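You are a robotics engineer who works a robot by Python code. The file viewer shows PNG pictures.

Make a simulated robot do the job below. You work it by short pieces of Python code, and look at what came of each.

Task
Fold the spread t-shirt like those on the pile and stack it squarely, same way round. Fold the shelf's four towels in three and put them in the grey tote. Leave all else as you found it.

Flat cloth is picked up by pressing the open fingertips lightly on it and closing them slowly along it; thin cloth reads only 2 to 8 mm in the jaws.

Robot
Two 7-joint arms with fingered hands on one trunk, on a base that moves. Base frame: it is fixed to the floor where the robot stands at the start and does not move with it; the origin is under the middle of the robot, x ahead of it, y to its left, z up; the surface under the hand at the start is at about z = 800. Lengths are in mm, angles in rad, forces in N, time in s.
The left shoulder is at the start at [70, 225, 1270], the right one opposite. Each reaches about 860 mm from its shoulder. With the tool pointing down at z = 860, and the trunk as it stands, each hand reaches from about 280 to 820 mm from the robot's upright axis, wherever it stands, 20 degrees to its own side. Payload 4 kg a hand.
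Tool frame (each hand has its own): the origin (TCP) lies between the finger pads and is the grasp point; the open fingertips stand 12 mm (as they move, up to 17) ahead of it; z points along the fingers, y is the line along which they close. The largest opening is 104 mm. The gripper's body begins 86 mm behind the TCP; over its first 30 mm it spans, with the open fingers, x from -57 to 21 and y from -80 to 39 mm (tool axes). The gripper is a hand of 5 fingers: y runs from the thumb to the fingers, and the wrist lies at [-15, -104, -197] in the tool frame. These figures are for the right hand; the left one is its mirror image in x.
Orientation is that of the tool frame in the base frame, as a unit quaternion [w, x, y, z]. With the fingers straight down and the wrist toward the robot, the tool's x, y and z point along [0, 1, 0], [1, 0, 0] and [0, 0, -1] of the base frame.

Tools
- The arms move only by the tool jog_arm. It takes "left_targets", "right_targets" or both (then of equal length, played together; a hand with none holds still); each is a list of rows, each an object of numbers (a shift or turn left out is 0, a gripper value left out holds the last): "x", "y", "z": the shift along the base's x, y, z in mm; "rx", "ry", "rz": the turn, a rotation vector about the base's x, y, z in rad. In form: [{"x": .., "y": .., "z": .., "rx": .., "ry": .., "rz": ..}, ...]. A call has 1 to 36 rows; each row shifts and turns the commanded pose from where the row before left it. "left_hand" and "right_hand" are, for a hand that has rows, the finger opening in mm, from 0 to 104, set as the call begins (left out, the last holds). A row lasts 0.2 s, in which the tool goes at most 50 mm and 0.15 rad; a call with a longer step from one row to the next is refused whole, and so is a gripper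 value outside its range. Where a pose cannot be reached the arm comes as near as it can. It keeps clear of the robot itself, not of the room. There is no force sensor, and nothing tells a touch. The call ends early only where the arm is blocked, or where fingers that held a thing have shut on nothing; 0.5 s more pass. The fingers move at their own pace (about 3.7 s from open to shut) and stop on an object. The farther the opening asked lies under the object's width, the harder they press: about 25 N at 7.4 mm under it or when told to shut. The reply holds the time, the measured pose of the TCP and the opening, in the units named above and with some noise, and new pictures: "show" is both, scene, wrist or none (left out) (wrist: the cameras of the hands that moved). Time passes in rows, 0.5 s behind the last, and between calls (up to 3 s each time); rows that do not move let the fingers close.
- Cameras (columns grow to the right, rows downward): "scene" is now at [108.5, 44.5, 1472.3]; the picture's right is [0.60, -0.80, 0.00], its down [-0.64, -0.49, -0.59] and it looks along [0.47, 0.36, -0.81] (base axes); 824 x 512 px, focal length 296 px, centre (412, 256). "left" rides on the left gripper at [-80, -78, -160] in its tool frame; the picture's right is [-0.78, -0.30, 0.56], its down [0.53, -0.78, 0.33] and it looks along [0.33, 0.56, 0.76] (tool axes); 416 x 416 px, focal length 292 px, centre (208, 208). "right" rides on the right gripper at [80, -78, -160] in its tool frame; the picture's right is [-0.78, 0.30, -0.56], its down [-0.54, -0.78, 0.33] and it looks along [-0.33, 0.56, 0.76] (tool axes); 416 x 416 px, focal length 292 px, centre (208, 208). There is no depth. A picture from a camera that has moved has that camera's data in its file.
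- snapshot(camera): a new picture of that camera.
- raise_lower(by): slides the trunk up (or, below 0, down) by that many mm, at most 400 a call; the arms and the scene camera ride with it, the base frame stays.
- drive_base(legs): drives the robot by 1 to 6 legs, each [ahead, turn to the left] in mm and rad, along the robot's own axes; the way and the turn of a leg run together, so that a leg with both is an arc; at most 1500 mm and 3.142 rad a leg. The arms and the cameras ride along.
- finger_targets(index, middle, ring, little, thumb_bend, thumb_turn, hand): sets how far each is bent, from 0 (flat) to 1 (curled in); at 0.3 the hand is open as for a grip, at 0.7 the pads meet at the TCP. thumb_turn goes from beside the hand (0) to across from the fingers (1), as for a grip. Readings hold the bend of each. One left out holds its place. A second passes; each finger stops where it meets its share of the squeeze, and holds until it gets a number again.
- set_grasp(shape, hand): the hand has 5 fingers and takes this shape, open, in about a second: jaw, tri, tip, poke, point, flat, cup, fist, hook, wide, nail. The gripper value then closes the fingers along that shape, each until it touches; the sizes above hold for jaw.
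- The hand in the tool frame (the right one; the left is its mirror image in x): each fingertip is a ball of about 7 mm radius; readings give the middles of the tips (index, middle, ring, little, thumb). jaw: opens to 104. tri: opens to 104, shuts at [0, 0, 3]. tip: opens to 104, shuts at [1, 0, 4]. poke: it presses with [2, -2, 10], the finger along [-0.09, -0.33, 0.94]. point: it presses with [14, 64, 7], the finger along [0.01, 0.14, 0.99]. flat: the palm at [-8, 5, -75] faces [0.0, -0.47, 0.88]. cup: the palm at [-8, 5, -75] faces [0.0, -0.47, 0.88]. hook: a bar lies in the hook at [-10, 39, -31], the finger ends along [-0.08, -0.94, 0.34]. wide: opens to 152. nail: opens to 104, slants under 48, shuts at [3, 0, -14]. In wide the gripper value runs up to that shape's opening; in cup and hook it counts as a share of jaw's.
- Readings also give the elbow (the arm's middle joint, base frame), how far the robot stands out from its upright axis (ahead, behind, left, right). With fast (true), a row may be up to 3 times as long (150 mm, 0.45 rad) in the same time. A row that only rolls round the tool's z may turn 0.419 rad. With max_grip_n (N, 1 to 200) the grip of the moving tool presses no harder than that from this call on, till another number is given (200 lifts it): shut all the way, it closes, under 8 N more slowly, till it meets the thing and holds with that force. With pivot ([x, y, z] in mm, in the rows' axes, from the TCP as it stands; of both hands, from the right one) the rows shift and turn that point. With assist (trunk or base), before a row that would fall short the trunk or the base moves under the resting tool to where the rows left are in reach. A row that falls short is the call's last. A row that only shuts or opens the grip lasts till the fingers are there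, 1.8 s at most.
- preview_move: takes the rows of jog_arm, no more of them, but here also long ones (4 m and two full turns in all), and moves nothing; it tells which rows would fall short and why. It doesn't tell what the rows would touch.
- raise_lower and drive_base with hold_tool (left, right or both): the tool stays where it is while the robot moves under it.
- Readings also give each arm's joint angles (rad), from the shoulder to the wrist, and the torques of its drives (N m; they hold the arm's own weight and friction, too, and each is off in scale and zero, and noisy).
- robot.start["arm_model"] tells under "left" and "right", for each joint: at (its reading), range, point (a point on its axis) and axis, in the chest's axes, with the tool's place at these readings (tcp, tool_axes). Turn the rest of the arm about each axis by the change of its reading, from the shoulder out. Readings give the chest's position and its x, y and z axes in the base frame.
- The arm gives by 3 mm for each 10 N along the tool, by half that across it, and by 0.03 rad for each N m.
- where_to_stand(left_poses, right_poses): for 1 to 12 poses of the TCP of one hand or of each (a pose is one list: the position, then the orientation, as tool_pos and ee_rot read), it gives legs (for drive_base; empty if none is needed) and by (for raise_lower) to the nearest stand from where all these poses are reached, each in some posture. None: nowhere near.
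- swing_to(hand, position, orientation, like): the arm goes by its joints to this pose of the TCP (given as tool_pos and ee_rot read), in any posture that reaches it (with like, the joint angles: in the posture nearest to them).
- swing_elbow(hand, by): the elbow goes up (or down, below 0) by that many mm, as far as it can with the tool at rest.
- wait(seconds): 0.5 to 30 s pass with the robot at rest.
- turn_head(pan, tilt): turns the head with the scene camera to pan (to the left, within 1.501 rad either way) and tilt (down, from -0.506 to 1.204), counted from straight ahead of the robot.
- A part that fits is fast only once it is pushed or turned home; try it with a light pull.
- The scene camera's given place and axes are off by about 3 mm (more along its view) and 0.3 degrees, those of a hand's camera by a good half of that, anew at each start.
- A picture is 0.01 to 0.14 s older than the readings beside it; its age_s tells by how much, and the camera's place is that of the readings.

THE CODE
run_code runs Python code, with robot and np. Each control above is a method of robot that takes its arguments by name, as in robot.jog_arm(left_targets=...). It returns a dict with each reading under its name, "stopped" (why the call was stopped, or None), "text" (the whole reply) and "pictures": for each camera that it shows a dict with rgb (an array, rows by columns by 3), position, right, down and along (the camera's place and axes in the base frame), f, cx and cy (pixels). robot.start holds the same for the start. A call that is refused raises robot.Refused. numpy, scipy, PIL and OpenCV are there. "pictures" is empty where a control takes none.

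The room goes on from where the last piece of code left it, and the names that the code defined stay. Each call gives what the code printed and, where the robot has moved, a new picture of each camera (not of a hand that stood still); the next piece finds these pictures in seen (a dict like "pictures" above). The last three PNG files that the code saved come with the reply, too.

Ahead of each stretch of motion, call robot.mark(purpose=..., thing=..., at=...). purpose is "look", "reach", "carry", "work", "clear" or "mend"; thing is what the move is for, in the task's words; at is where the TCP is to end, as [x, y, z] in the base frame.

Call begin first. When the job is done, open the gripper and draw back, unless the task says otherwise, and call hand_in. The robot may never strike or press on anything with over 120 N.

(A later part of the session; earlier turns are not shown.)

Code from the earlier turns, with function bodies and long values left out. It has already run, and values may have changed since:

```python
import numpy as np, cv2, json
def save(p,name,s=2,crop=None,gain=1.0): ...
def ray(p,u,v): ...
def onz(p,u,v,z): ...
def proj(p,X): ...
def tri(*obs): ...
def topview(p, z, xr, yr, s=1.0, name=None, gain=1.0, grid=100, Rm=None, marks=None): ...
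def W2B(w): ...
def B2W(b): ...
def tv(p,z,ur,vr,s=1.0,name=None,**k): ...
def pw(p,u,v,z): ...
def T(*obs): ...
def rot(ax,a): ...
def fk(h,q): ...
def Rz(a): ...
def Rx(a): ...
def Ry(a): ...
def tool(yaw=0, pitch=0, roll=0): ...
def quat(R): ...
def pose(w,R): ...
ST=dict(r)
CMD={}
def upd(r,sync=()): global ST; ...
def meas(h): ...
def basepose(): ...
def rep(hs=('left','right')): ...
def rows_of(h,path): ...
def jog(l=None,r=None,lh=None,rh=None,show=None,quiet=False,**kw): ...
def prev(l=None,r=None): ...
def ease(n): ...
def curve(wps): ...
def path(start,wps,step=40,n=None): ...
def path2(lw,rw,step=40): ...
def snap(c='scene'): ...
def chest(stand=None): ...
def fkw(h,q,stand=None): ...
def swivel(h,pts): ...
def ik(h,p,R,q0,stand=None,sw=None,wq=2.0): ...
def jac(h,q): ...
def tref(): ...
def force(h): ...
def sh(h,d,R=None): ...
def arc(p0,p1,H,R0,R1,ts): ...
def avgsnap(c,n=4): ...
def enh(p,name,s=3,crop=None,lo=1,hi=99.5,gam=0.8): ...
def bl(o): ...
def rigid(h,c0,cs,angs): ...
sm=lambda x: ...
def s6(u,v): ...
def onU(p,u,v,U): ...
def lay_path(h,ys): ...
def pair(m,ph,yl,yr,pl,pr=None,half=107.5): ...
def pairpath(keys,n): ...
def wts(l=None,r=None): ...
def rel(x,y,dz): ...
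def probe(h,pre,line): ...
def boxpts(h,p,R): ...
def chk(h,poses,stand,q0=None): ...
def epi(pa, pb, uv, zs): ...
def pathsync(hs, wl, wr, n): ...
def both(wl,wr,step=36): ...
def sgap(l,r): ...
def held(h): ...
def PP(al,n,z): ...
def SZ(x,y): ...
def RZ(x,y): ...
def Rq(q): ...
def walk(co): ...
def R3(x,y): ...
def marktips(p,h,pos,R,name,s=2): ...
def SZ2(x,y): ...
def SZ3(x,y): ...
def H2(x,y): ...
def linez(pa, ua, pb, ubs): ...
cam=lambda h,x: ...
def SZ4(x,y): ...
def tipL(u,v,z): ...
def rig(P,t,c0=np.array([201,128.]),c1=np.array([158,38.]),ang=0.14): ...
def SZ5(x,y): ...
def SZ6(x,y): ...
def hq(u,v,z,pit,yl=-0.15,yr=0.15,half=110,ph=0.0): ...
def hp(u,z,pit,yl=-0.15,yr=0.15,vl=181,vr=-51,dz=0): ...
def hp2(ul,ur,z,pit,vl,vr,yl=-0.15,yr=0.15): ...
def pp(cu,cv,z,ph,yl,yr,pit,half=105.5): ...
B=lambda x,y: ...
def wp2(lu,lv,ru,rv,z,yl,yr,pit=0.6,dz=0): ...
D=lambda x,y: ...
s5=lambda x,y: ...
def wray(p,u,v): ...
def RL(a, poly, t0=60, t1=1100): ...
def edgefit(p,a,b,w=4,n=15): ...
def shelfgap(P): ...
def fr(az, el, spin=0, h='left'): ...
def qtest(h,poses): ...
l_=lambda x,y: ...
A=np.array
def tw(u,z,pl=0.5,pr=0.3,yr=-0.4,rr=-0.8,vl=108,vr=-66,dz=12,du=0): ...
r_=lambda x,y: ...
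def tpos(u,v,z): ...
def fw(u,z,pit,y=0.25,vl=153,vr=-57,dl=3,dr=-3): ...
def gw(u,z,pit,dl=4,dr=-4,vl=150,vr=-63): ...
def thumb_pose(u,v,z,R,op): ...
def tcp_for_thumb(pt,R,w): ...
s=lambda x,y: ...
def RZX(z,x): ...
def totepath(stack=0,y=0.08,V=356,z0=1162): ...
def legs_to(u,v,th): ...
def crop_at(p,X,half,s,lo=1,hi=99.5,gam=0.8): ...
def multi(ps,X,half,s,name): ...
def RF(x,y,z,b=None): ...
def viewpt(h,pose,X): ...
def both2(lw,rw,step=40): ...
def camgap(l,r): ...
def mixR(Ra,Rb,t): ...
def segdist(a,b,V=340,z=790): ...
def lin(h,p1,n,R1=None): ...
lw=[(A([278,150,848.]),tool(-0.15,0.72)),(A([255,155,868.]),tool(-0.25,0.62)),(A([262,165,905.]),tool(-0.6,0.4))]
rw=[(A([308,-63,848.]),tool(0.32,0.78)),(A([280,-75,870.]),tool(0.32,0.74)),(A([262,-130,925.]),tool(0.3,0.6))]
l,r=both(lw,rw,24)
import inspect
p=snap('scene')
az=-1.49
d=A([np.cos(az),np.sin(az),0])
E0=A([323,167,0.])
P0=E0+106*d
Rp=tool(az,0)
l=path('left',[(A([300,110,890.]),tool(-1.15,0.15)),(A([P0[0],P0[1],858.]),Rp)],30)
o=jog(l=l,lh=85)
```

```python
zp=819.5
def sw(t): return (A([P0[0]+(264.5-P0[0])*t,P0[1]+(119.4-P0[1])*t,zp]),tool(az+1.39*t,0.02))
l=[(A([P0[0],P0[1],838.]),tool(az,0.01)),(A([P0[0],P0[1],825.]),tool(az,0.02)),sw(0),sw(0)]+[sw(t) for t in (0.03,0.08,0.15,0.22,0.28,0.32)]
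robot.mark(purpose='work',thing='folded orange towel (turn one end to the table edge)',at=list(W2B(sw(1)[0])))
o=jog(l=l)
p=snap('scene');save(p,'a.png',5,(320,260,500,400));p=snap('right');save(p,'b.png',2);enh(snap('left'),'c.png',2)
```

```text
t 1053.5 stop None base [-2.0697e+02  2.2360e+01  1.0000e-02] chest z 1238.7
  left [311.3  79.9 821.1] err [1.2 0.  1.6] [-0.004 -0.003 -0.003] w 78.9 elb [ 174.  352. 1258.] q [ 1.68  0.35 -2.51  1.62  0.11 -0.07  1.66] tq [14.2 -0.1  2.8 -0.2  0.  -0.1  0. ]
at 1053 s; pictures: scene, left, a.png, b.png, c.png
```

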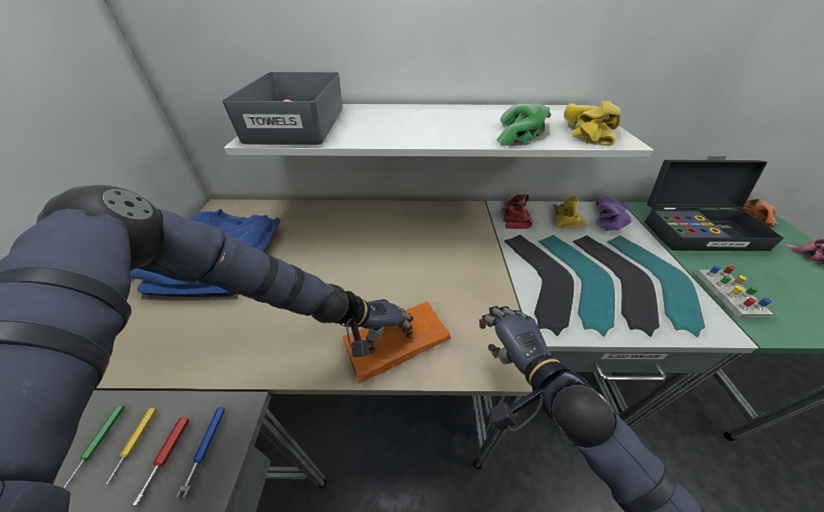

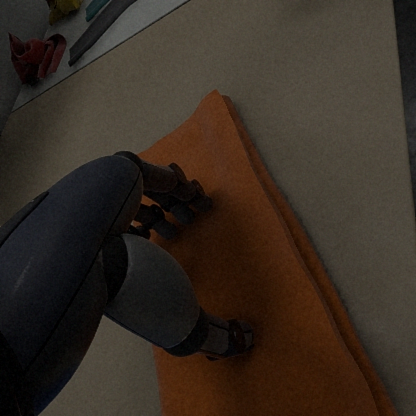

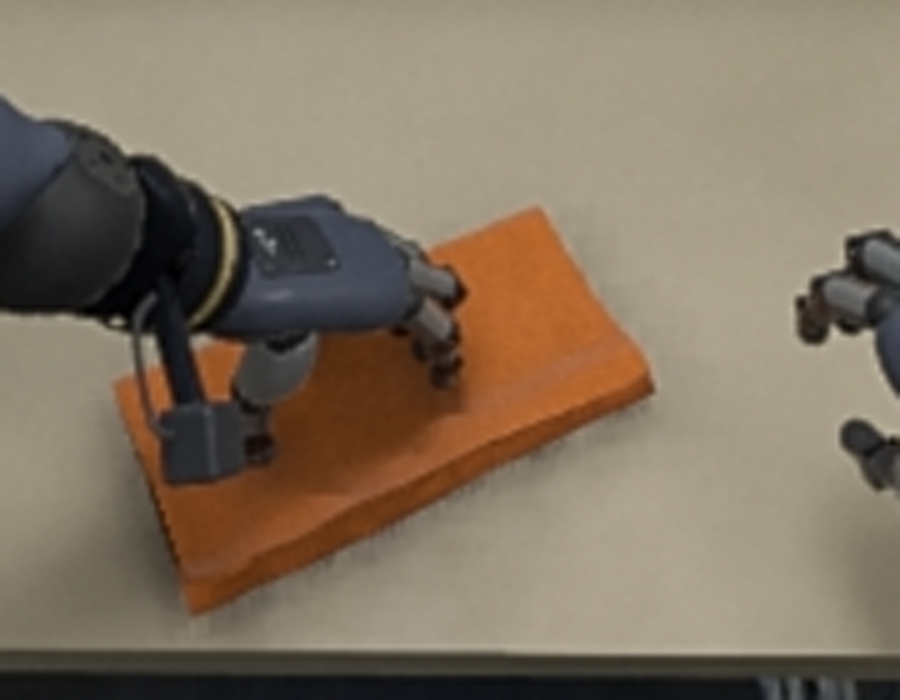

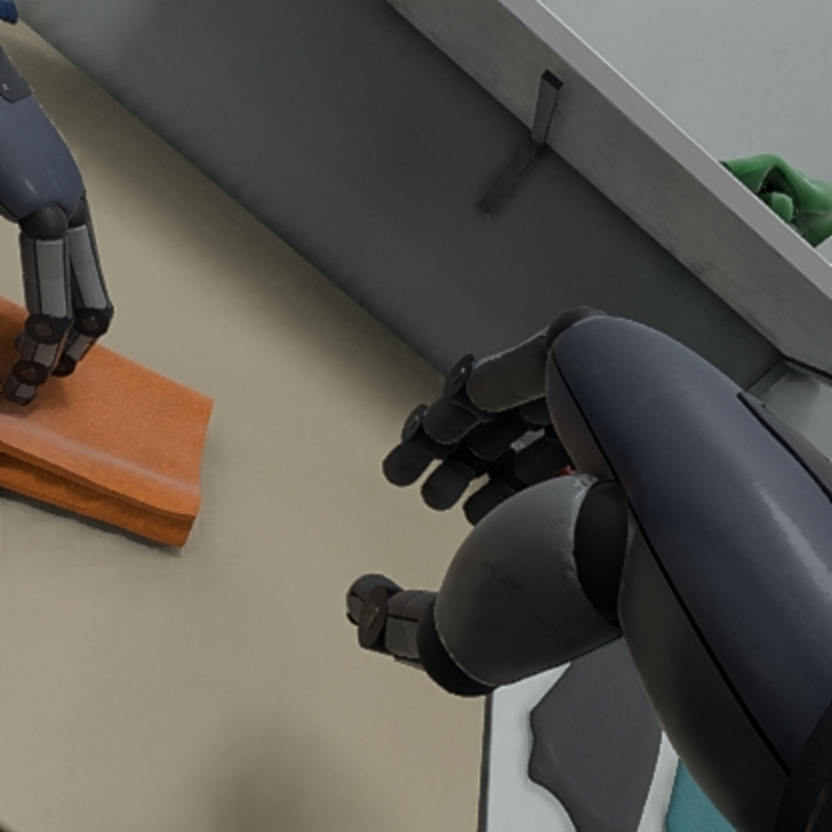

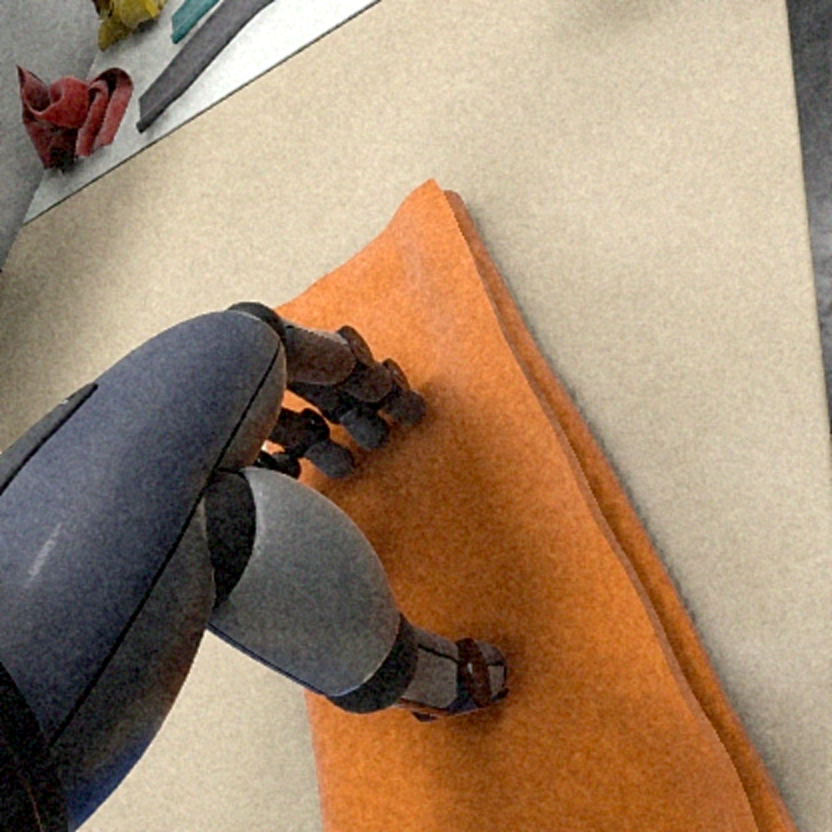

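```python
l=[sw(t) for t in (0.36,0.43,0.51,0.59,0.67,0.75,0.83,0.9,0.96,1.0)]
o=jog(l=l)
p=snap('scene');save(p,'a.png',5,(280,290,460,430));tv(p,812,(100,460),(-40,300),2.2,'b.png');enh(snap('left'),'c.png',2)
```

```text
t 1055.8 stop None base [-2.0697e+02  2.2360e+01  1.0000e-02] chest z 1238.0
  left [266.  119.1 821.2] err [ 1.5 -0.3  1.7] [-0.007 -0.004 -0.002] w 79.0 elb [ 139.  415. 1172.] q [ 1.38  0.57 -2.11  1.98  0.36 -1.12  1.82] tq [11.   1.1  4.   2.2 -0.2 -0.2 -0. ]
at 1056 s; pictures: scene, left, a.png, b.png, c.png
```

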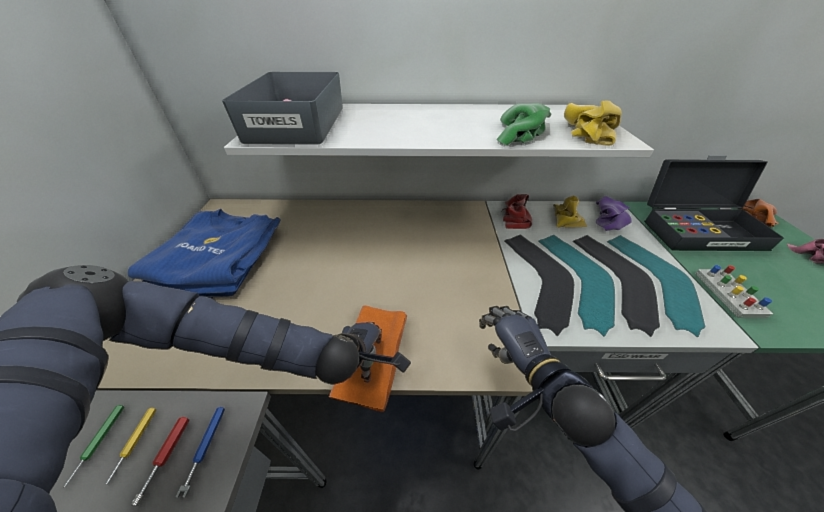

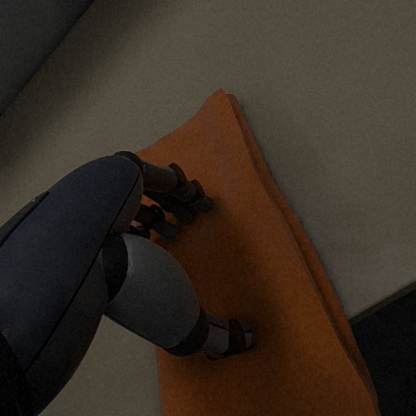

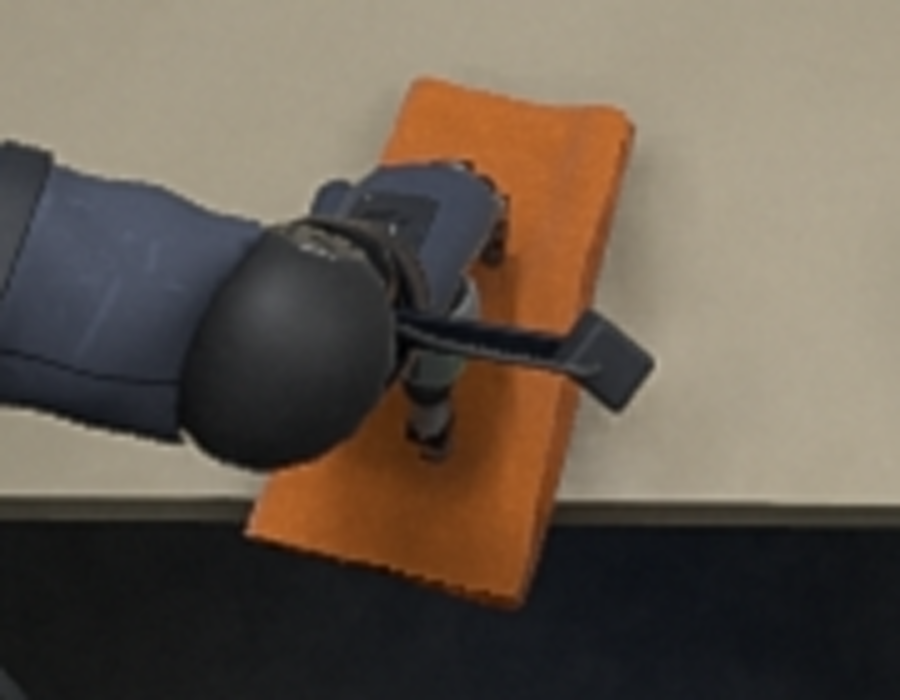

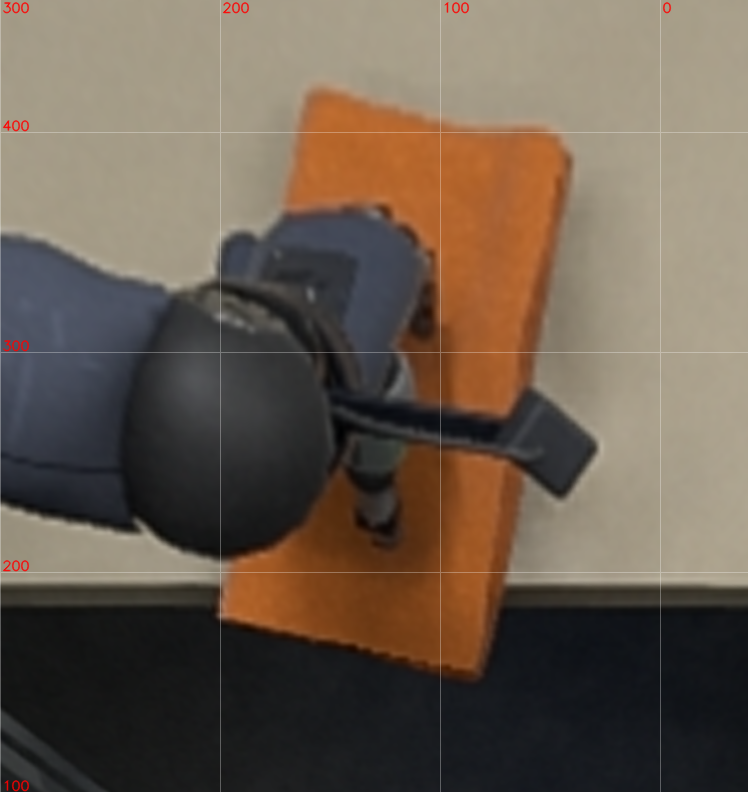

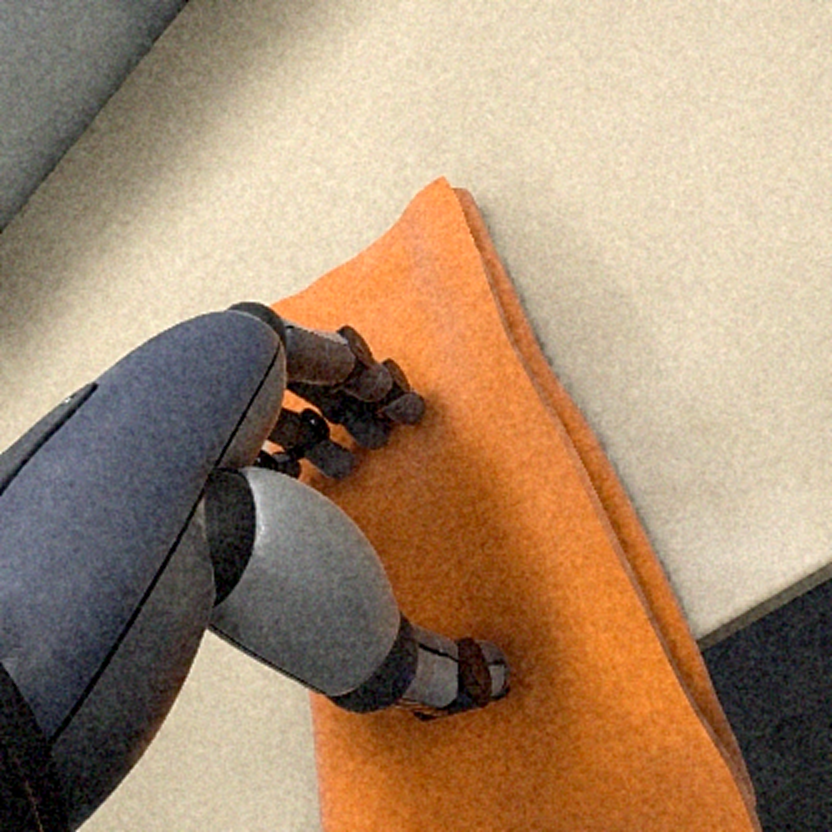

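```python
y1=-0.01
l=[(A([261,119.4,zp]),tool(-0.06,0.02)),(A([255.5,119.4,zp]),tool(y1,0.02)),(A([255.5,119.4,zp]),tool(y1,0.02)),(A([255.5,119.4,830]),tool(y1,0.02)),(A([253,119.6,848]),tool(y1,0.05))]
o=jog(l=l)
l=path('left',[(A([205,124,880.]),tool(-0.05,0.45)),(A([140,130,862.]),tool(-0.08,0.95)),(A([122,134,815.]),tool(-0.08,1.22))],36)
print(len(l),qtest('left',l+[(A([180,130,803.]),tool(-0.08,1.25))]))
p=snap('scene');tv(p,812,(100,460),(-40,300),2.2,'b.png')
print([thumb_pose(0,0,0,R_,62)[0].round()*-1+p_.round() for p_,R_ in l])
```

```text
t 1057.4 stop None base [-2.0706e+02  2.2400e+01  1.0000e-02] chest z 1238.5
  left [252.9 120.  847.7] err [-0.1  0.4 -0.3] [-0.001  0.001  0.004] w 85.0 elb [ 141.  414. 1178.] q [ 1.39  0.57 -2.08  2.08  0.38 -1.28  1.9 ] tq [13.2  0.9  5.7  1.8 -0.7 -0.2 -0. ]
11 (0.0, array([ 0.57,  0.47, -2.12,  1.53, -1.36, -1.92,  2.21]))
[array([209., 121., 847.]), array([199., 122., 855.]), array([185., 123., 861.]), array([171., 126., 861.]), array([157., 127., 856.]), array([141., 129., 848.]), array([128., 130., 838.]), array([119., 132., 828.]), array([114., 133., 809.]), array([111., 134., 787.]), array([111., 135., 777.])]
at 1058 s; pictures: scene, left, b.png
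```

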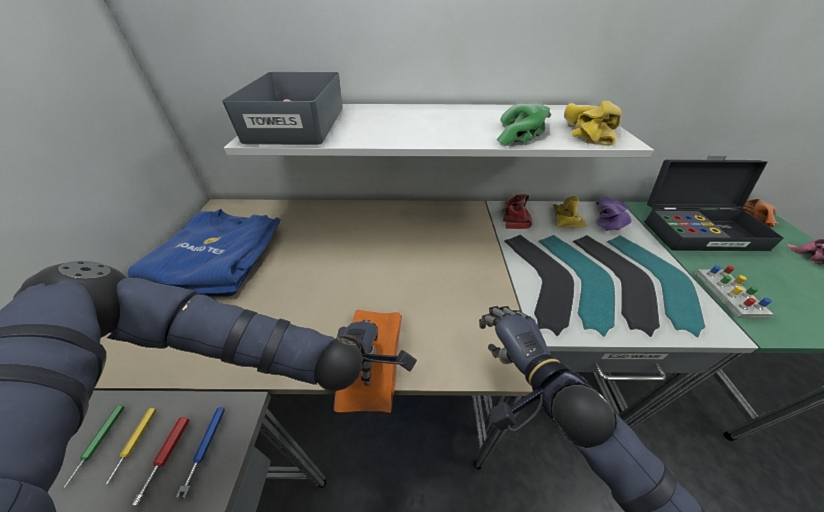

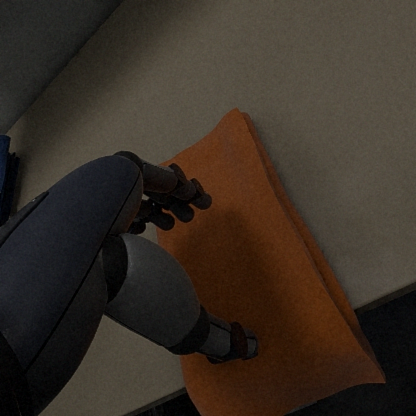

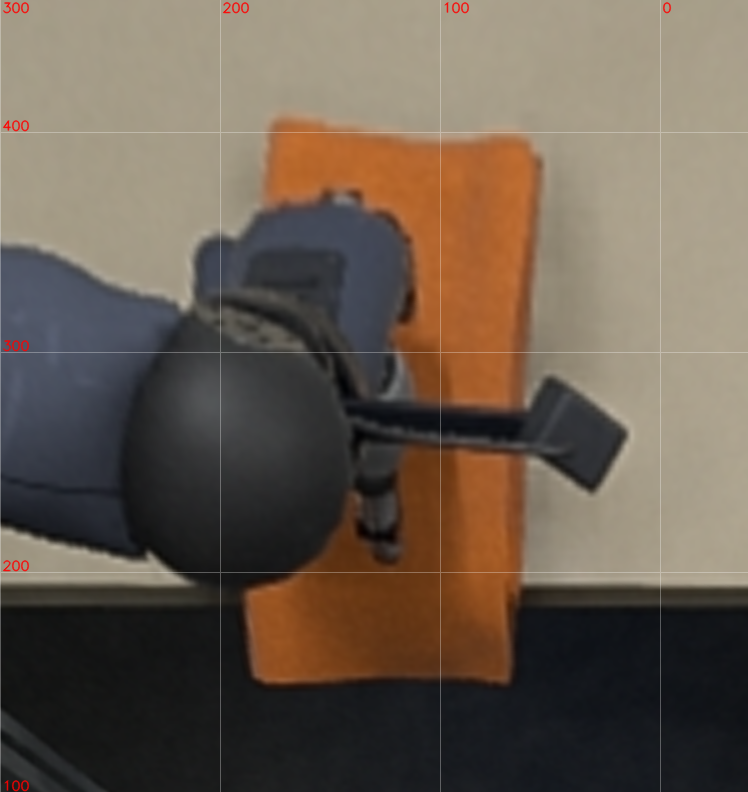

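```python
l=path('left',[(A([205,122,880.]),tool(-0.04,0.45)),(A([140,126,862.]),tool(-0.08,0.95)),(A([124,129,800.]),tool(-0.08,1.24))],36)
o=prev(l+lin('left',[124,129,800.],1)[:0])
if 'every row' in o['text']:
    robot.mark(purpose='reach',thing='end of the folded orange towel',at=list(W2B([180,125,800])))
    o=jog(l=l,lh=62)
    pr=snap('right');pl=snap('left');ps=snap('scene');enh(pl,'c.png',2);save(pr,'b.png',2);save(ps,'a.png',5,(280,330,460,470))
```

```text
every row is in reach
left fingertips at the last pose, as now bent (base frame): [[85.0, 168.0, 845.0], [79.0, 184.0, 844.0], [71.0, 199.0, 847.0], [52.0, 208.0, 852.0], [51.0, 163.0, 751.0]]
t 1060.6 stop None base [-2.0697e+02  2.2360e+01  1.0000e-02] chest z 1238.7
  left [123.6 129.8 799.3] err [-0.4  0.8 -0.7] [-0.002 -0.001  0.001] w 61.4 elb [-14. 385. 965.] q [ 0.47  0.47 -2.13  1.56 -1.46 -1.99  2.14] tq [ 5.3  2.3  1.2  4.6 -0.8 -0.6 -0.1]
at 1061 s; pictures: scene, left, c.png, b.png, a.png
```

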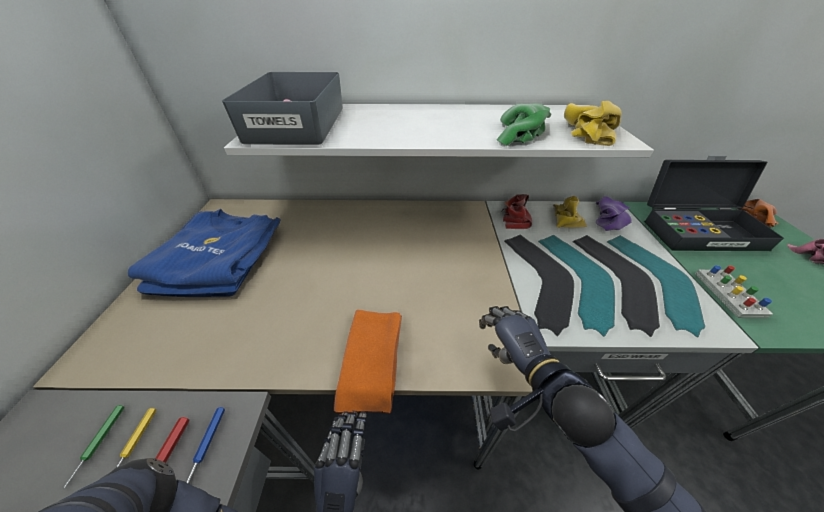

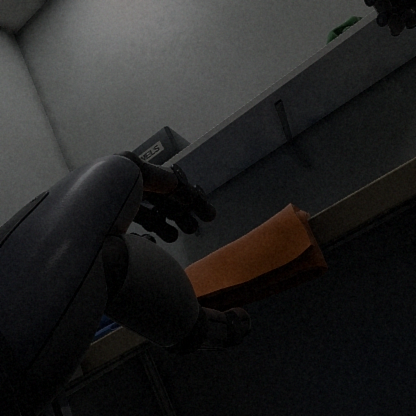

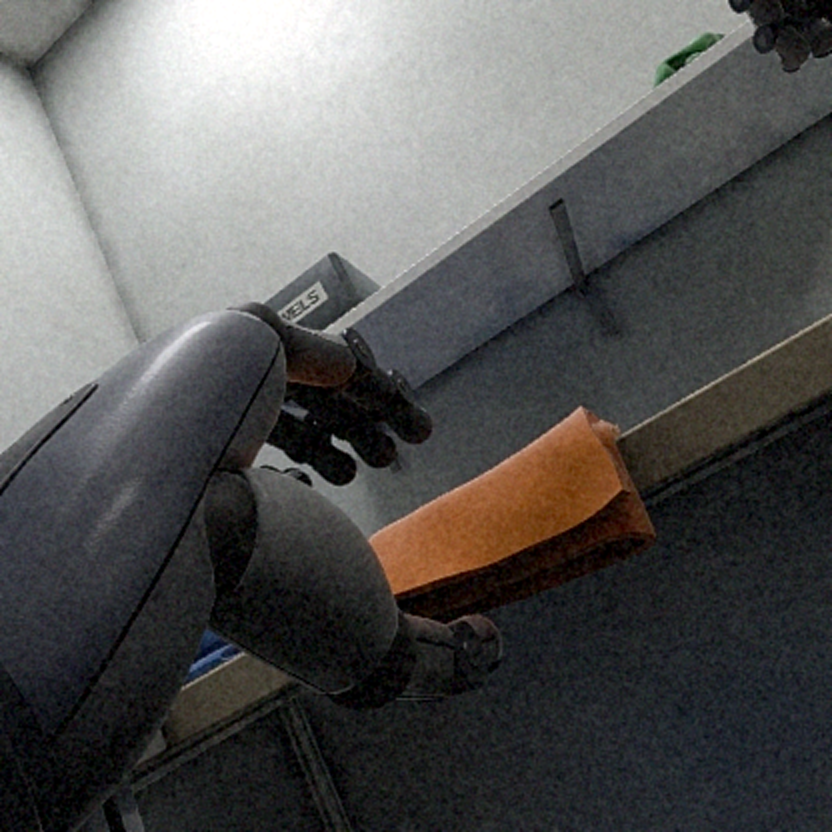

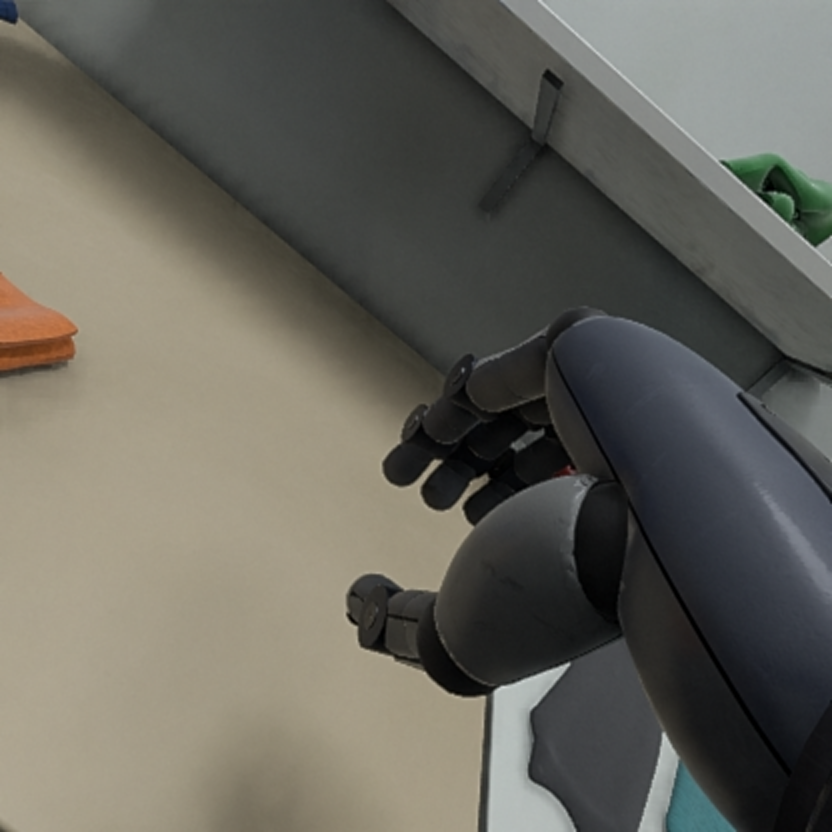

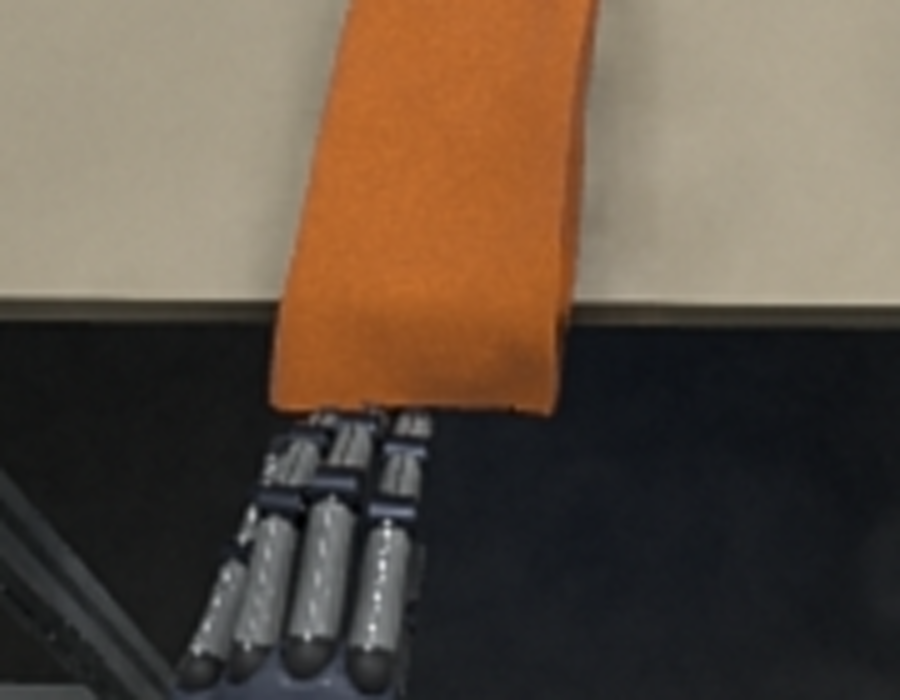

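```python
print(T((pl,315,244.5),(ps,390.6,412.6)))
for uv in [(327,270),(280,289),(235,306),(250,279),(200,297)]:
    print(uv,[onU(pl,*uv,U) for U in (160,170,180)])
enh(avgsnap('left',4),'c.png',5,(170,180,350,350),gam=0.6)
```

```text
(array([161.2,  71.4, 779.3]), [0.0, 0.0])
(327, 270) [array([160. ,  73.7, 760.7]), array([170. ,  74.2, 759.9]), array([180. ,  74.6, 759.1])]
(280, 289) [array([160. , 108.8, 763.8]), array([170. , 110.8, 763.2]), array([180. , 112.8, 762.5])]
(235, 306) [array([160. , 145.4, 767.9]), array([170. , 149.1, 767.5]), array([180. , 152.8, 767. ])]
(250, 279) [array([160. , 124.9, 779.9]), array([170. , 127.6, 780. ]), array([180. , 130.4, 780.1])]
(200, 297) [array([160. , 168.2, 786.3]), array([170. , 172.9, 786.6]), array([180. , 177.6, 787. ])]
at 1061 s; pictures: c.png
```

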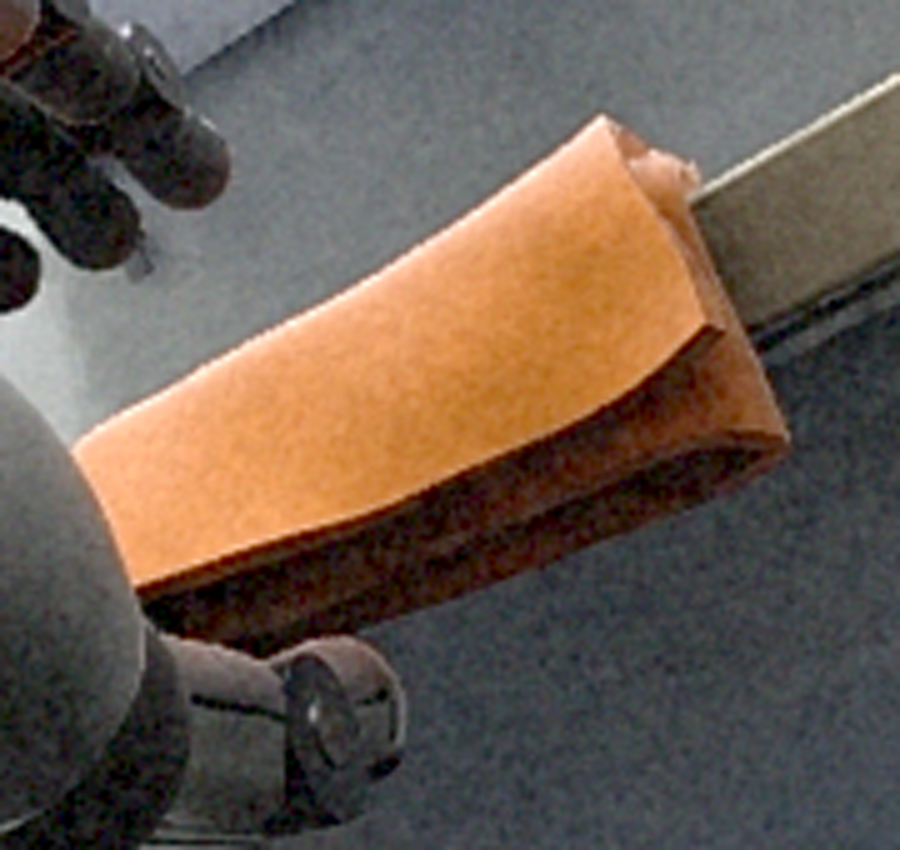

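```python
Rg=tool(-0.06,1.26);Vg=124
l=[thumb_pose(u,Vg+dv,z,Rg,70) for u,dv,z in [(125,4,751),(150,2,747),(178,0,747),(197,0,748),(197,0,757),(190,0,767),(184,0,776)]]
print([p_.round() for p_,_ in l]);o=prev(l)
if 'every row' in o['text']:
    o=jog(l=l,lh=70)
    pl=avgsnap('left',3);enh(pl,'c.png',4,(150,150,370,370),gam=0.6)
```

```text
[array([136., 127., 793.]), array([161., 125., 789.]), array([189., 123., 789.]), array([208., 123., 790.]), array([208., 123., 799.]), array([201., 123., 809.]), array([195., 123., 818.])]
every row is in reach
left fingertips at the last pose, as now bent (base frame): [[148.0, 189.0, 853.0], [143.0, 205.0, 853.0], [134.0, 220.0, 855.0], [119.0, 229.0, 854.0], [123.0, 186.0, 780.0]]
t 1062.4 stop None base [-2.0697e+02  2.2360e+01  1.0000e-02] chest z 1238.6
  left [194.9 123.7 818. ] err [-0.   0.4 -0.2] [-0.     0.004 -0.002] w 69.1 elb [-29. 401. 967.] q [ 0.4   0.53 -1.8   1.56 -1.54 -1.71  2.14] tq [ 5.4  2.   2.1  4.9 -1.  -0.7 -0. ]
at 1062 s; pictures: scene, left, c.png
```

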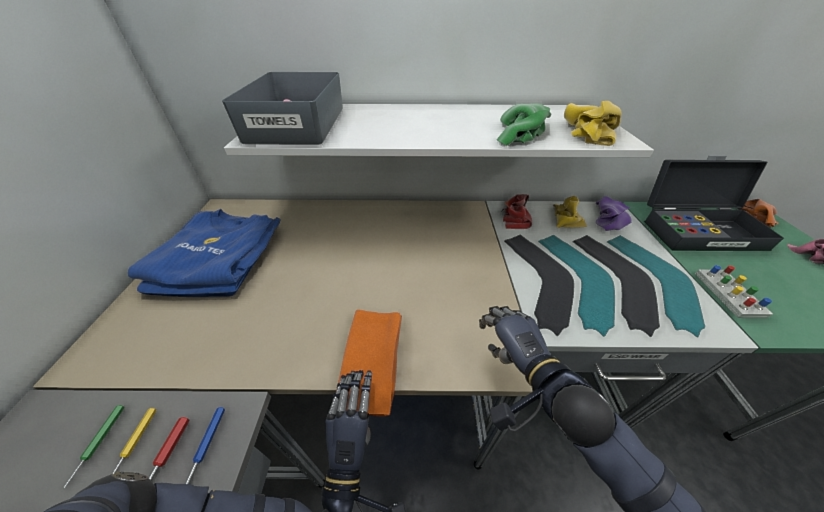

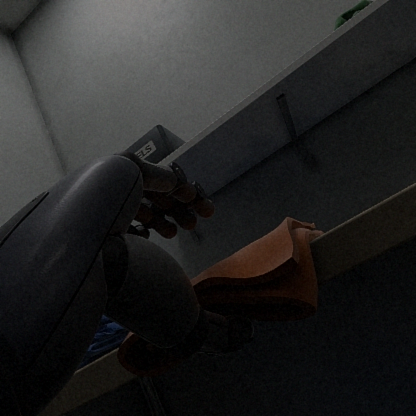

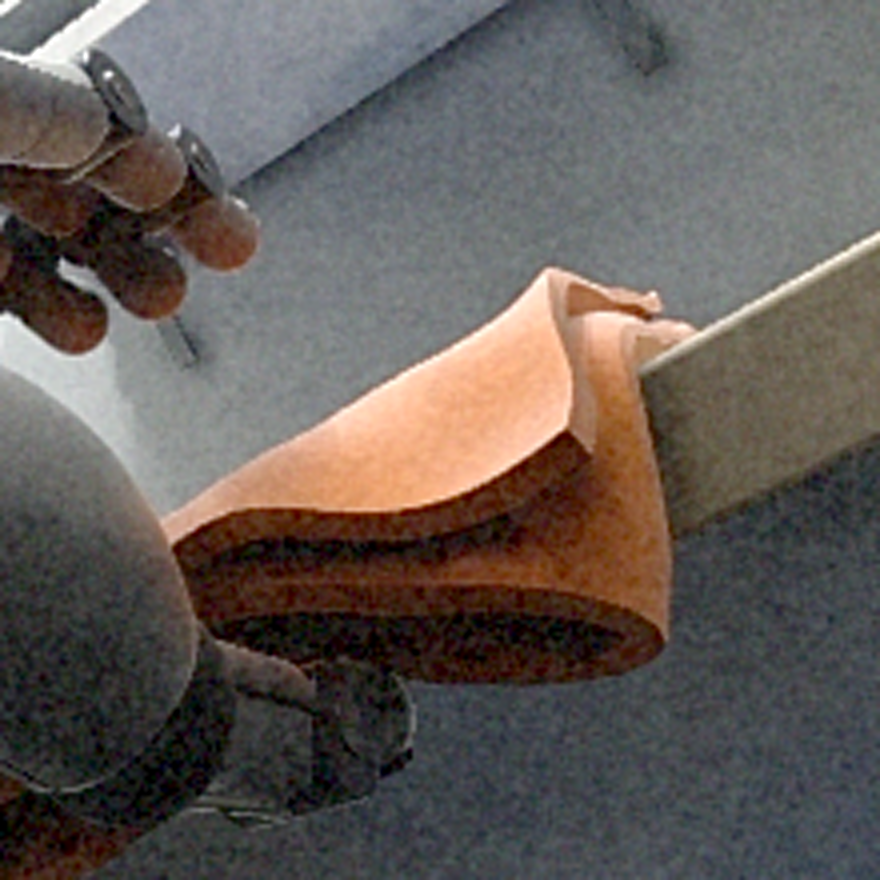

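```python
pl=avgsnap('left',12)
P,R_=meas('left');tip=P+R_@np.array(ST['left_fingertips'])[4]
print(tip.round(1),proj(pl,W2B(tip)))
enh(pl,'c.png',9,(190,270,300,365),lo=0.5,hi=97,gam=0.7)
enh(pl,'b.png',6,(100,280,260,400),lo=0.5,hi=97,gam=0.7)
for uv in [(316,312),(280,320),(255,320)]: print(uv,[onU(pl,*uv,U) for U in (175,185,193)])
```

```text
[184.3 124.2 776.2] [241.5636821  327.57499252]
(316, 312) [array([175. ,  80.6, 768.1]), array([185. ,  82.2, 766.5]), array([193. ,  83.4, 765.2])]
(280, 320) [array([175. ,  99.1, 772.1]), array([185. , 101.9, 770.7]), array([193. , 104. , 769.7])]
(255, 320) [array([175. , 111.5, 777.6]), array([185. , 115. , 776.6]), array([193. , 117.7, 775.7])]
at 1062 s; pictures: c.png, b.png
```

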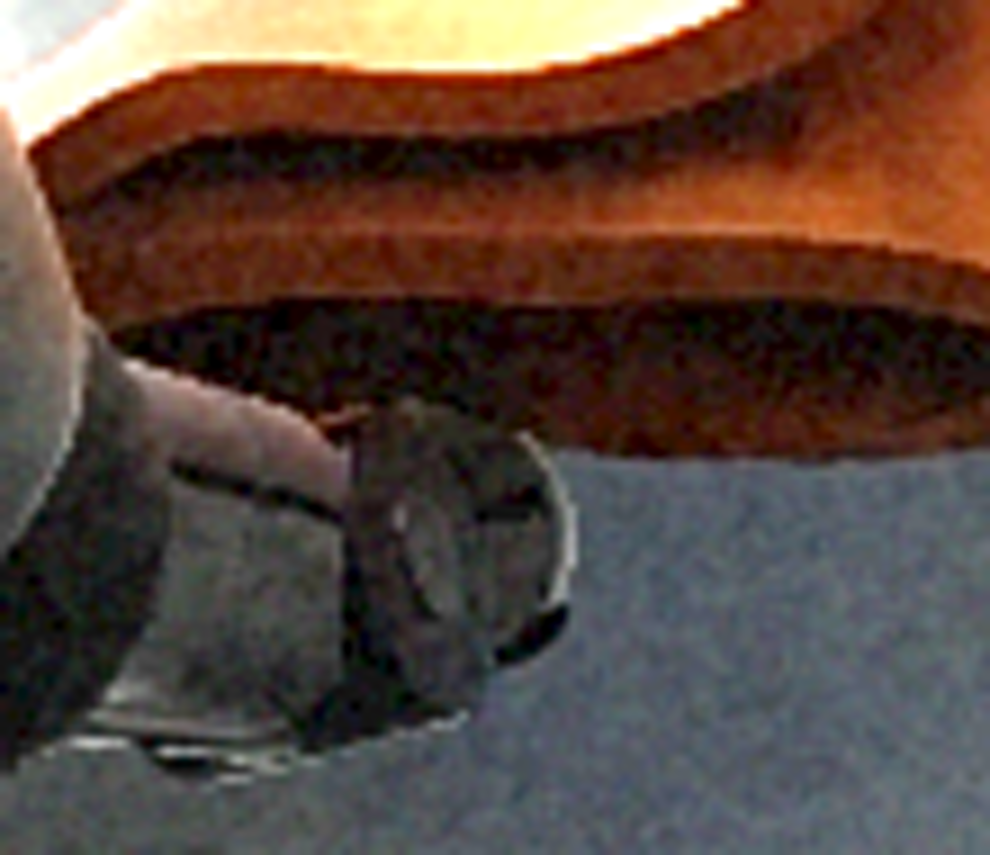

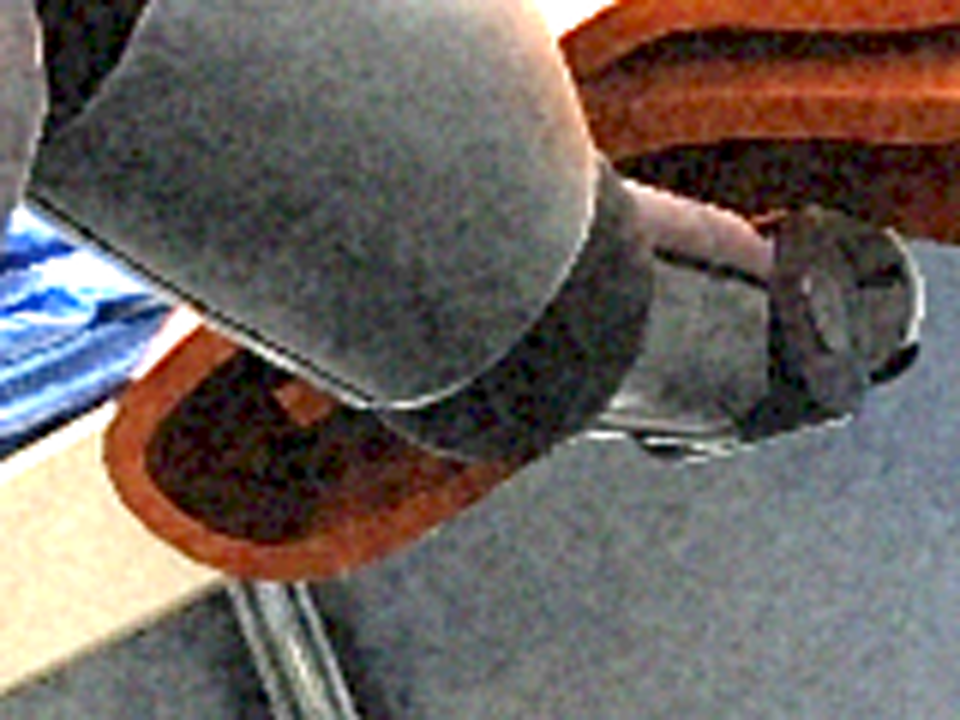

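```python
l=[thumb_pose(u,Vg,z,Rg,70) for u,z in [(175,782),(167,789),(164,794),(170,794),(176,793)]]
o=jog(l=l)
pl=avgsnap('left',6);enh(pl,'c.png',5,(170,200,370,370),gam=0.55)
ps=snap('scene');save(ps,'a.png',6,(300,340,440,450))
```

```text
t 1063.7 stop None base [-2.0697e+02  2.2360e+01  1.0000e-02] chest z 1238.6
  left [186.7 124.  834.3] err [-0.2  0.6 -0.9] [ 0.002  0.004 -0.   ] w 69.3 elb [-31. 409. 970.] q [ 0.4   0.56 -1.8   1.64 -1.56 -1.71  2.09] tq [ 5.6  1.9  2.3  4.9 -1.  -0.6  0. ]
at 1064 s; pictures: scene, left, c.png, a.png
```

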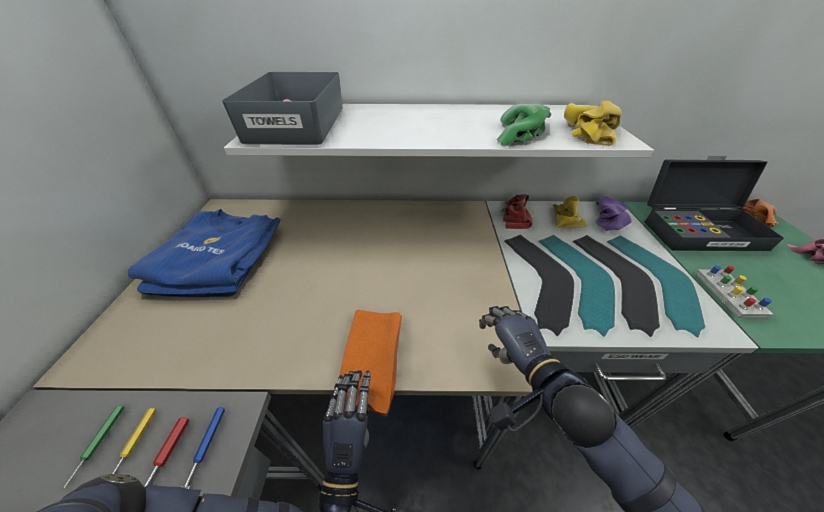

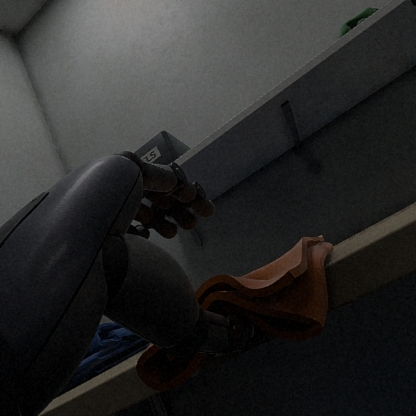

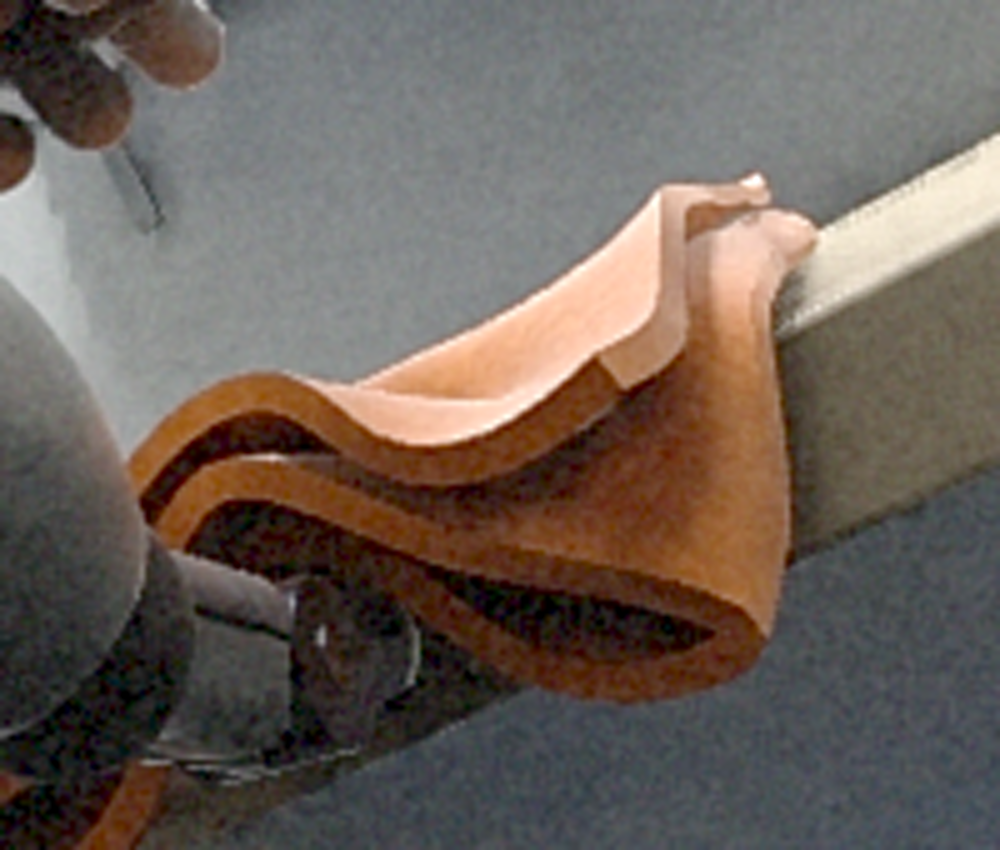

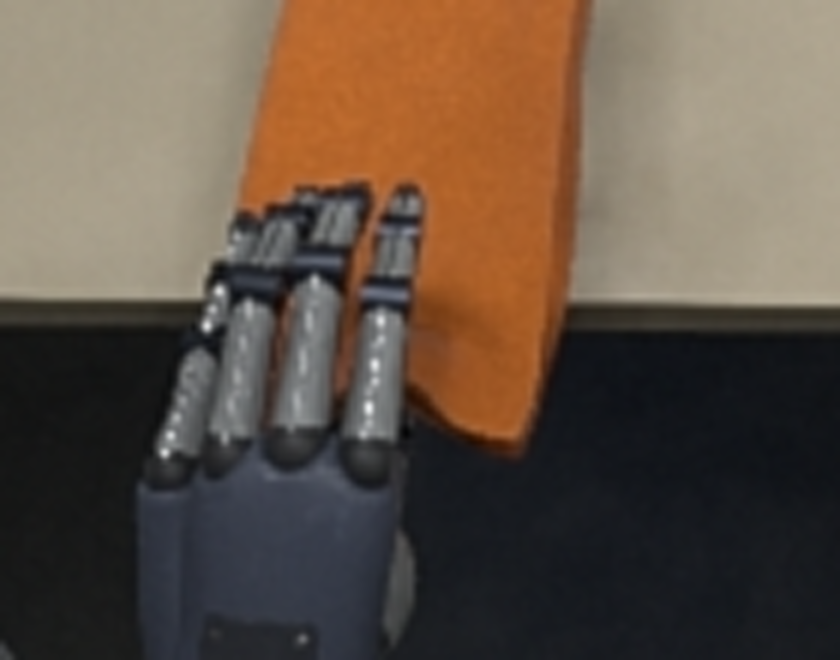

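```python
l=lin('left',[181,124,808],10)+[(A([181,124,808.]),Rg)]*2
o=jog(l=l,lh=0)
print(np.array(ST['left_fingertips']).round(1))
pl=avgsnap('left',6);enh(pl,'c.png',5,(170,170,370,340),gam=0.55)
```

```text
t 1066.7 stop None base [-2.0697e+02  2.2360e+01  1.0000e-02] chest z 1238.6
  left [179.6 124.2 807.9] err [-1.4  0.2 -0.1] [ 0.001  0.003 -0.001] w 0.0 elb [-40. 398. 961.] q [ 0.36  0.52 -1.8   1.53 -1.57 -1.72  2.15] tq [ 5.4  2.4  1.6  4.6 -0.8 -0.6  0. ]
[[ -5.6   7.8   5.6]
 [ 12.5   4.9   5.9]
 [ 28.1   2.2   0.8]
 [ 42.8   3.6 -11.3]
 [  0.1 -15.4   4. ]]
at 1067 s; pictures: scene, left, c.png
```

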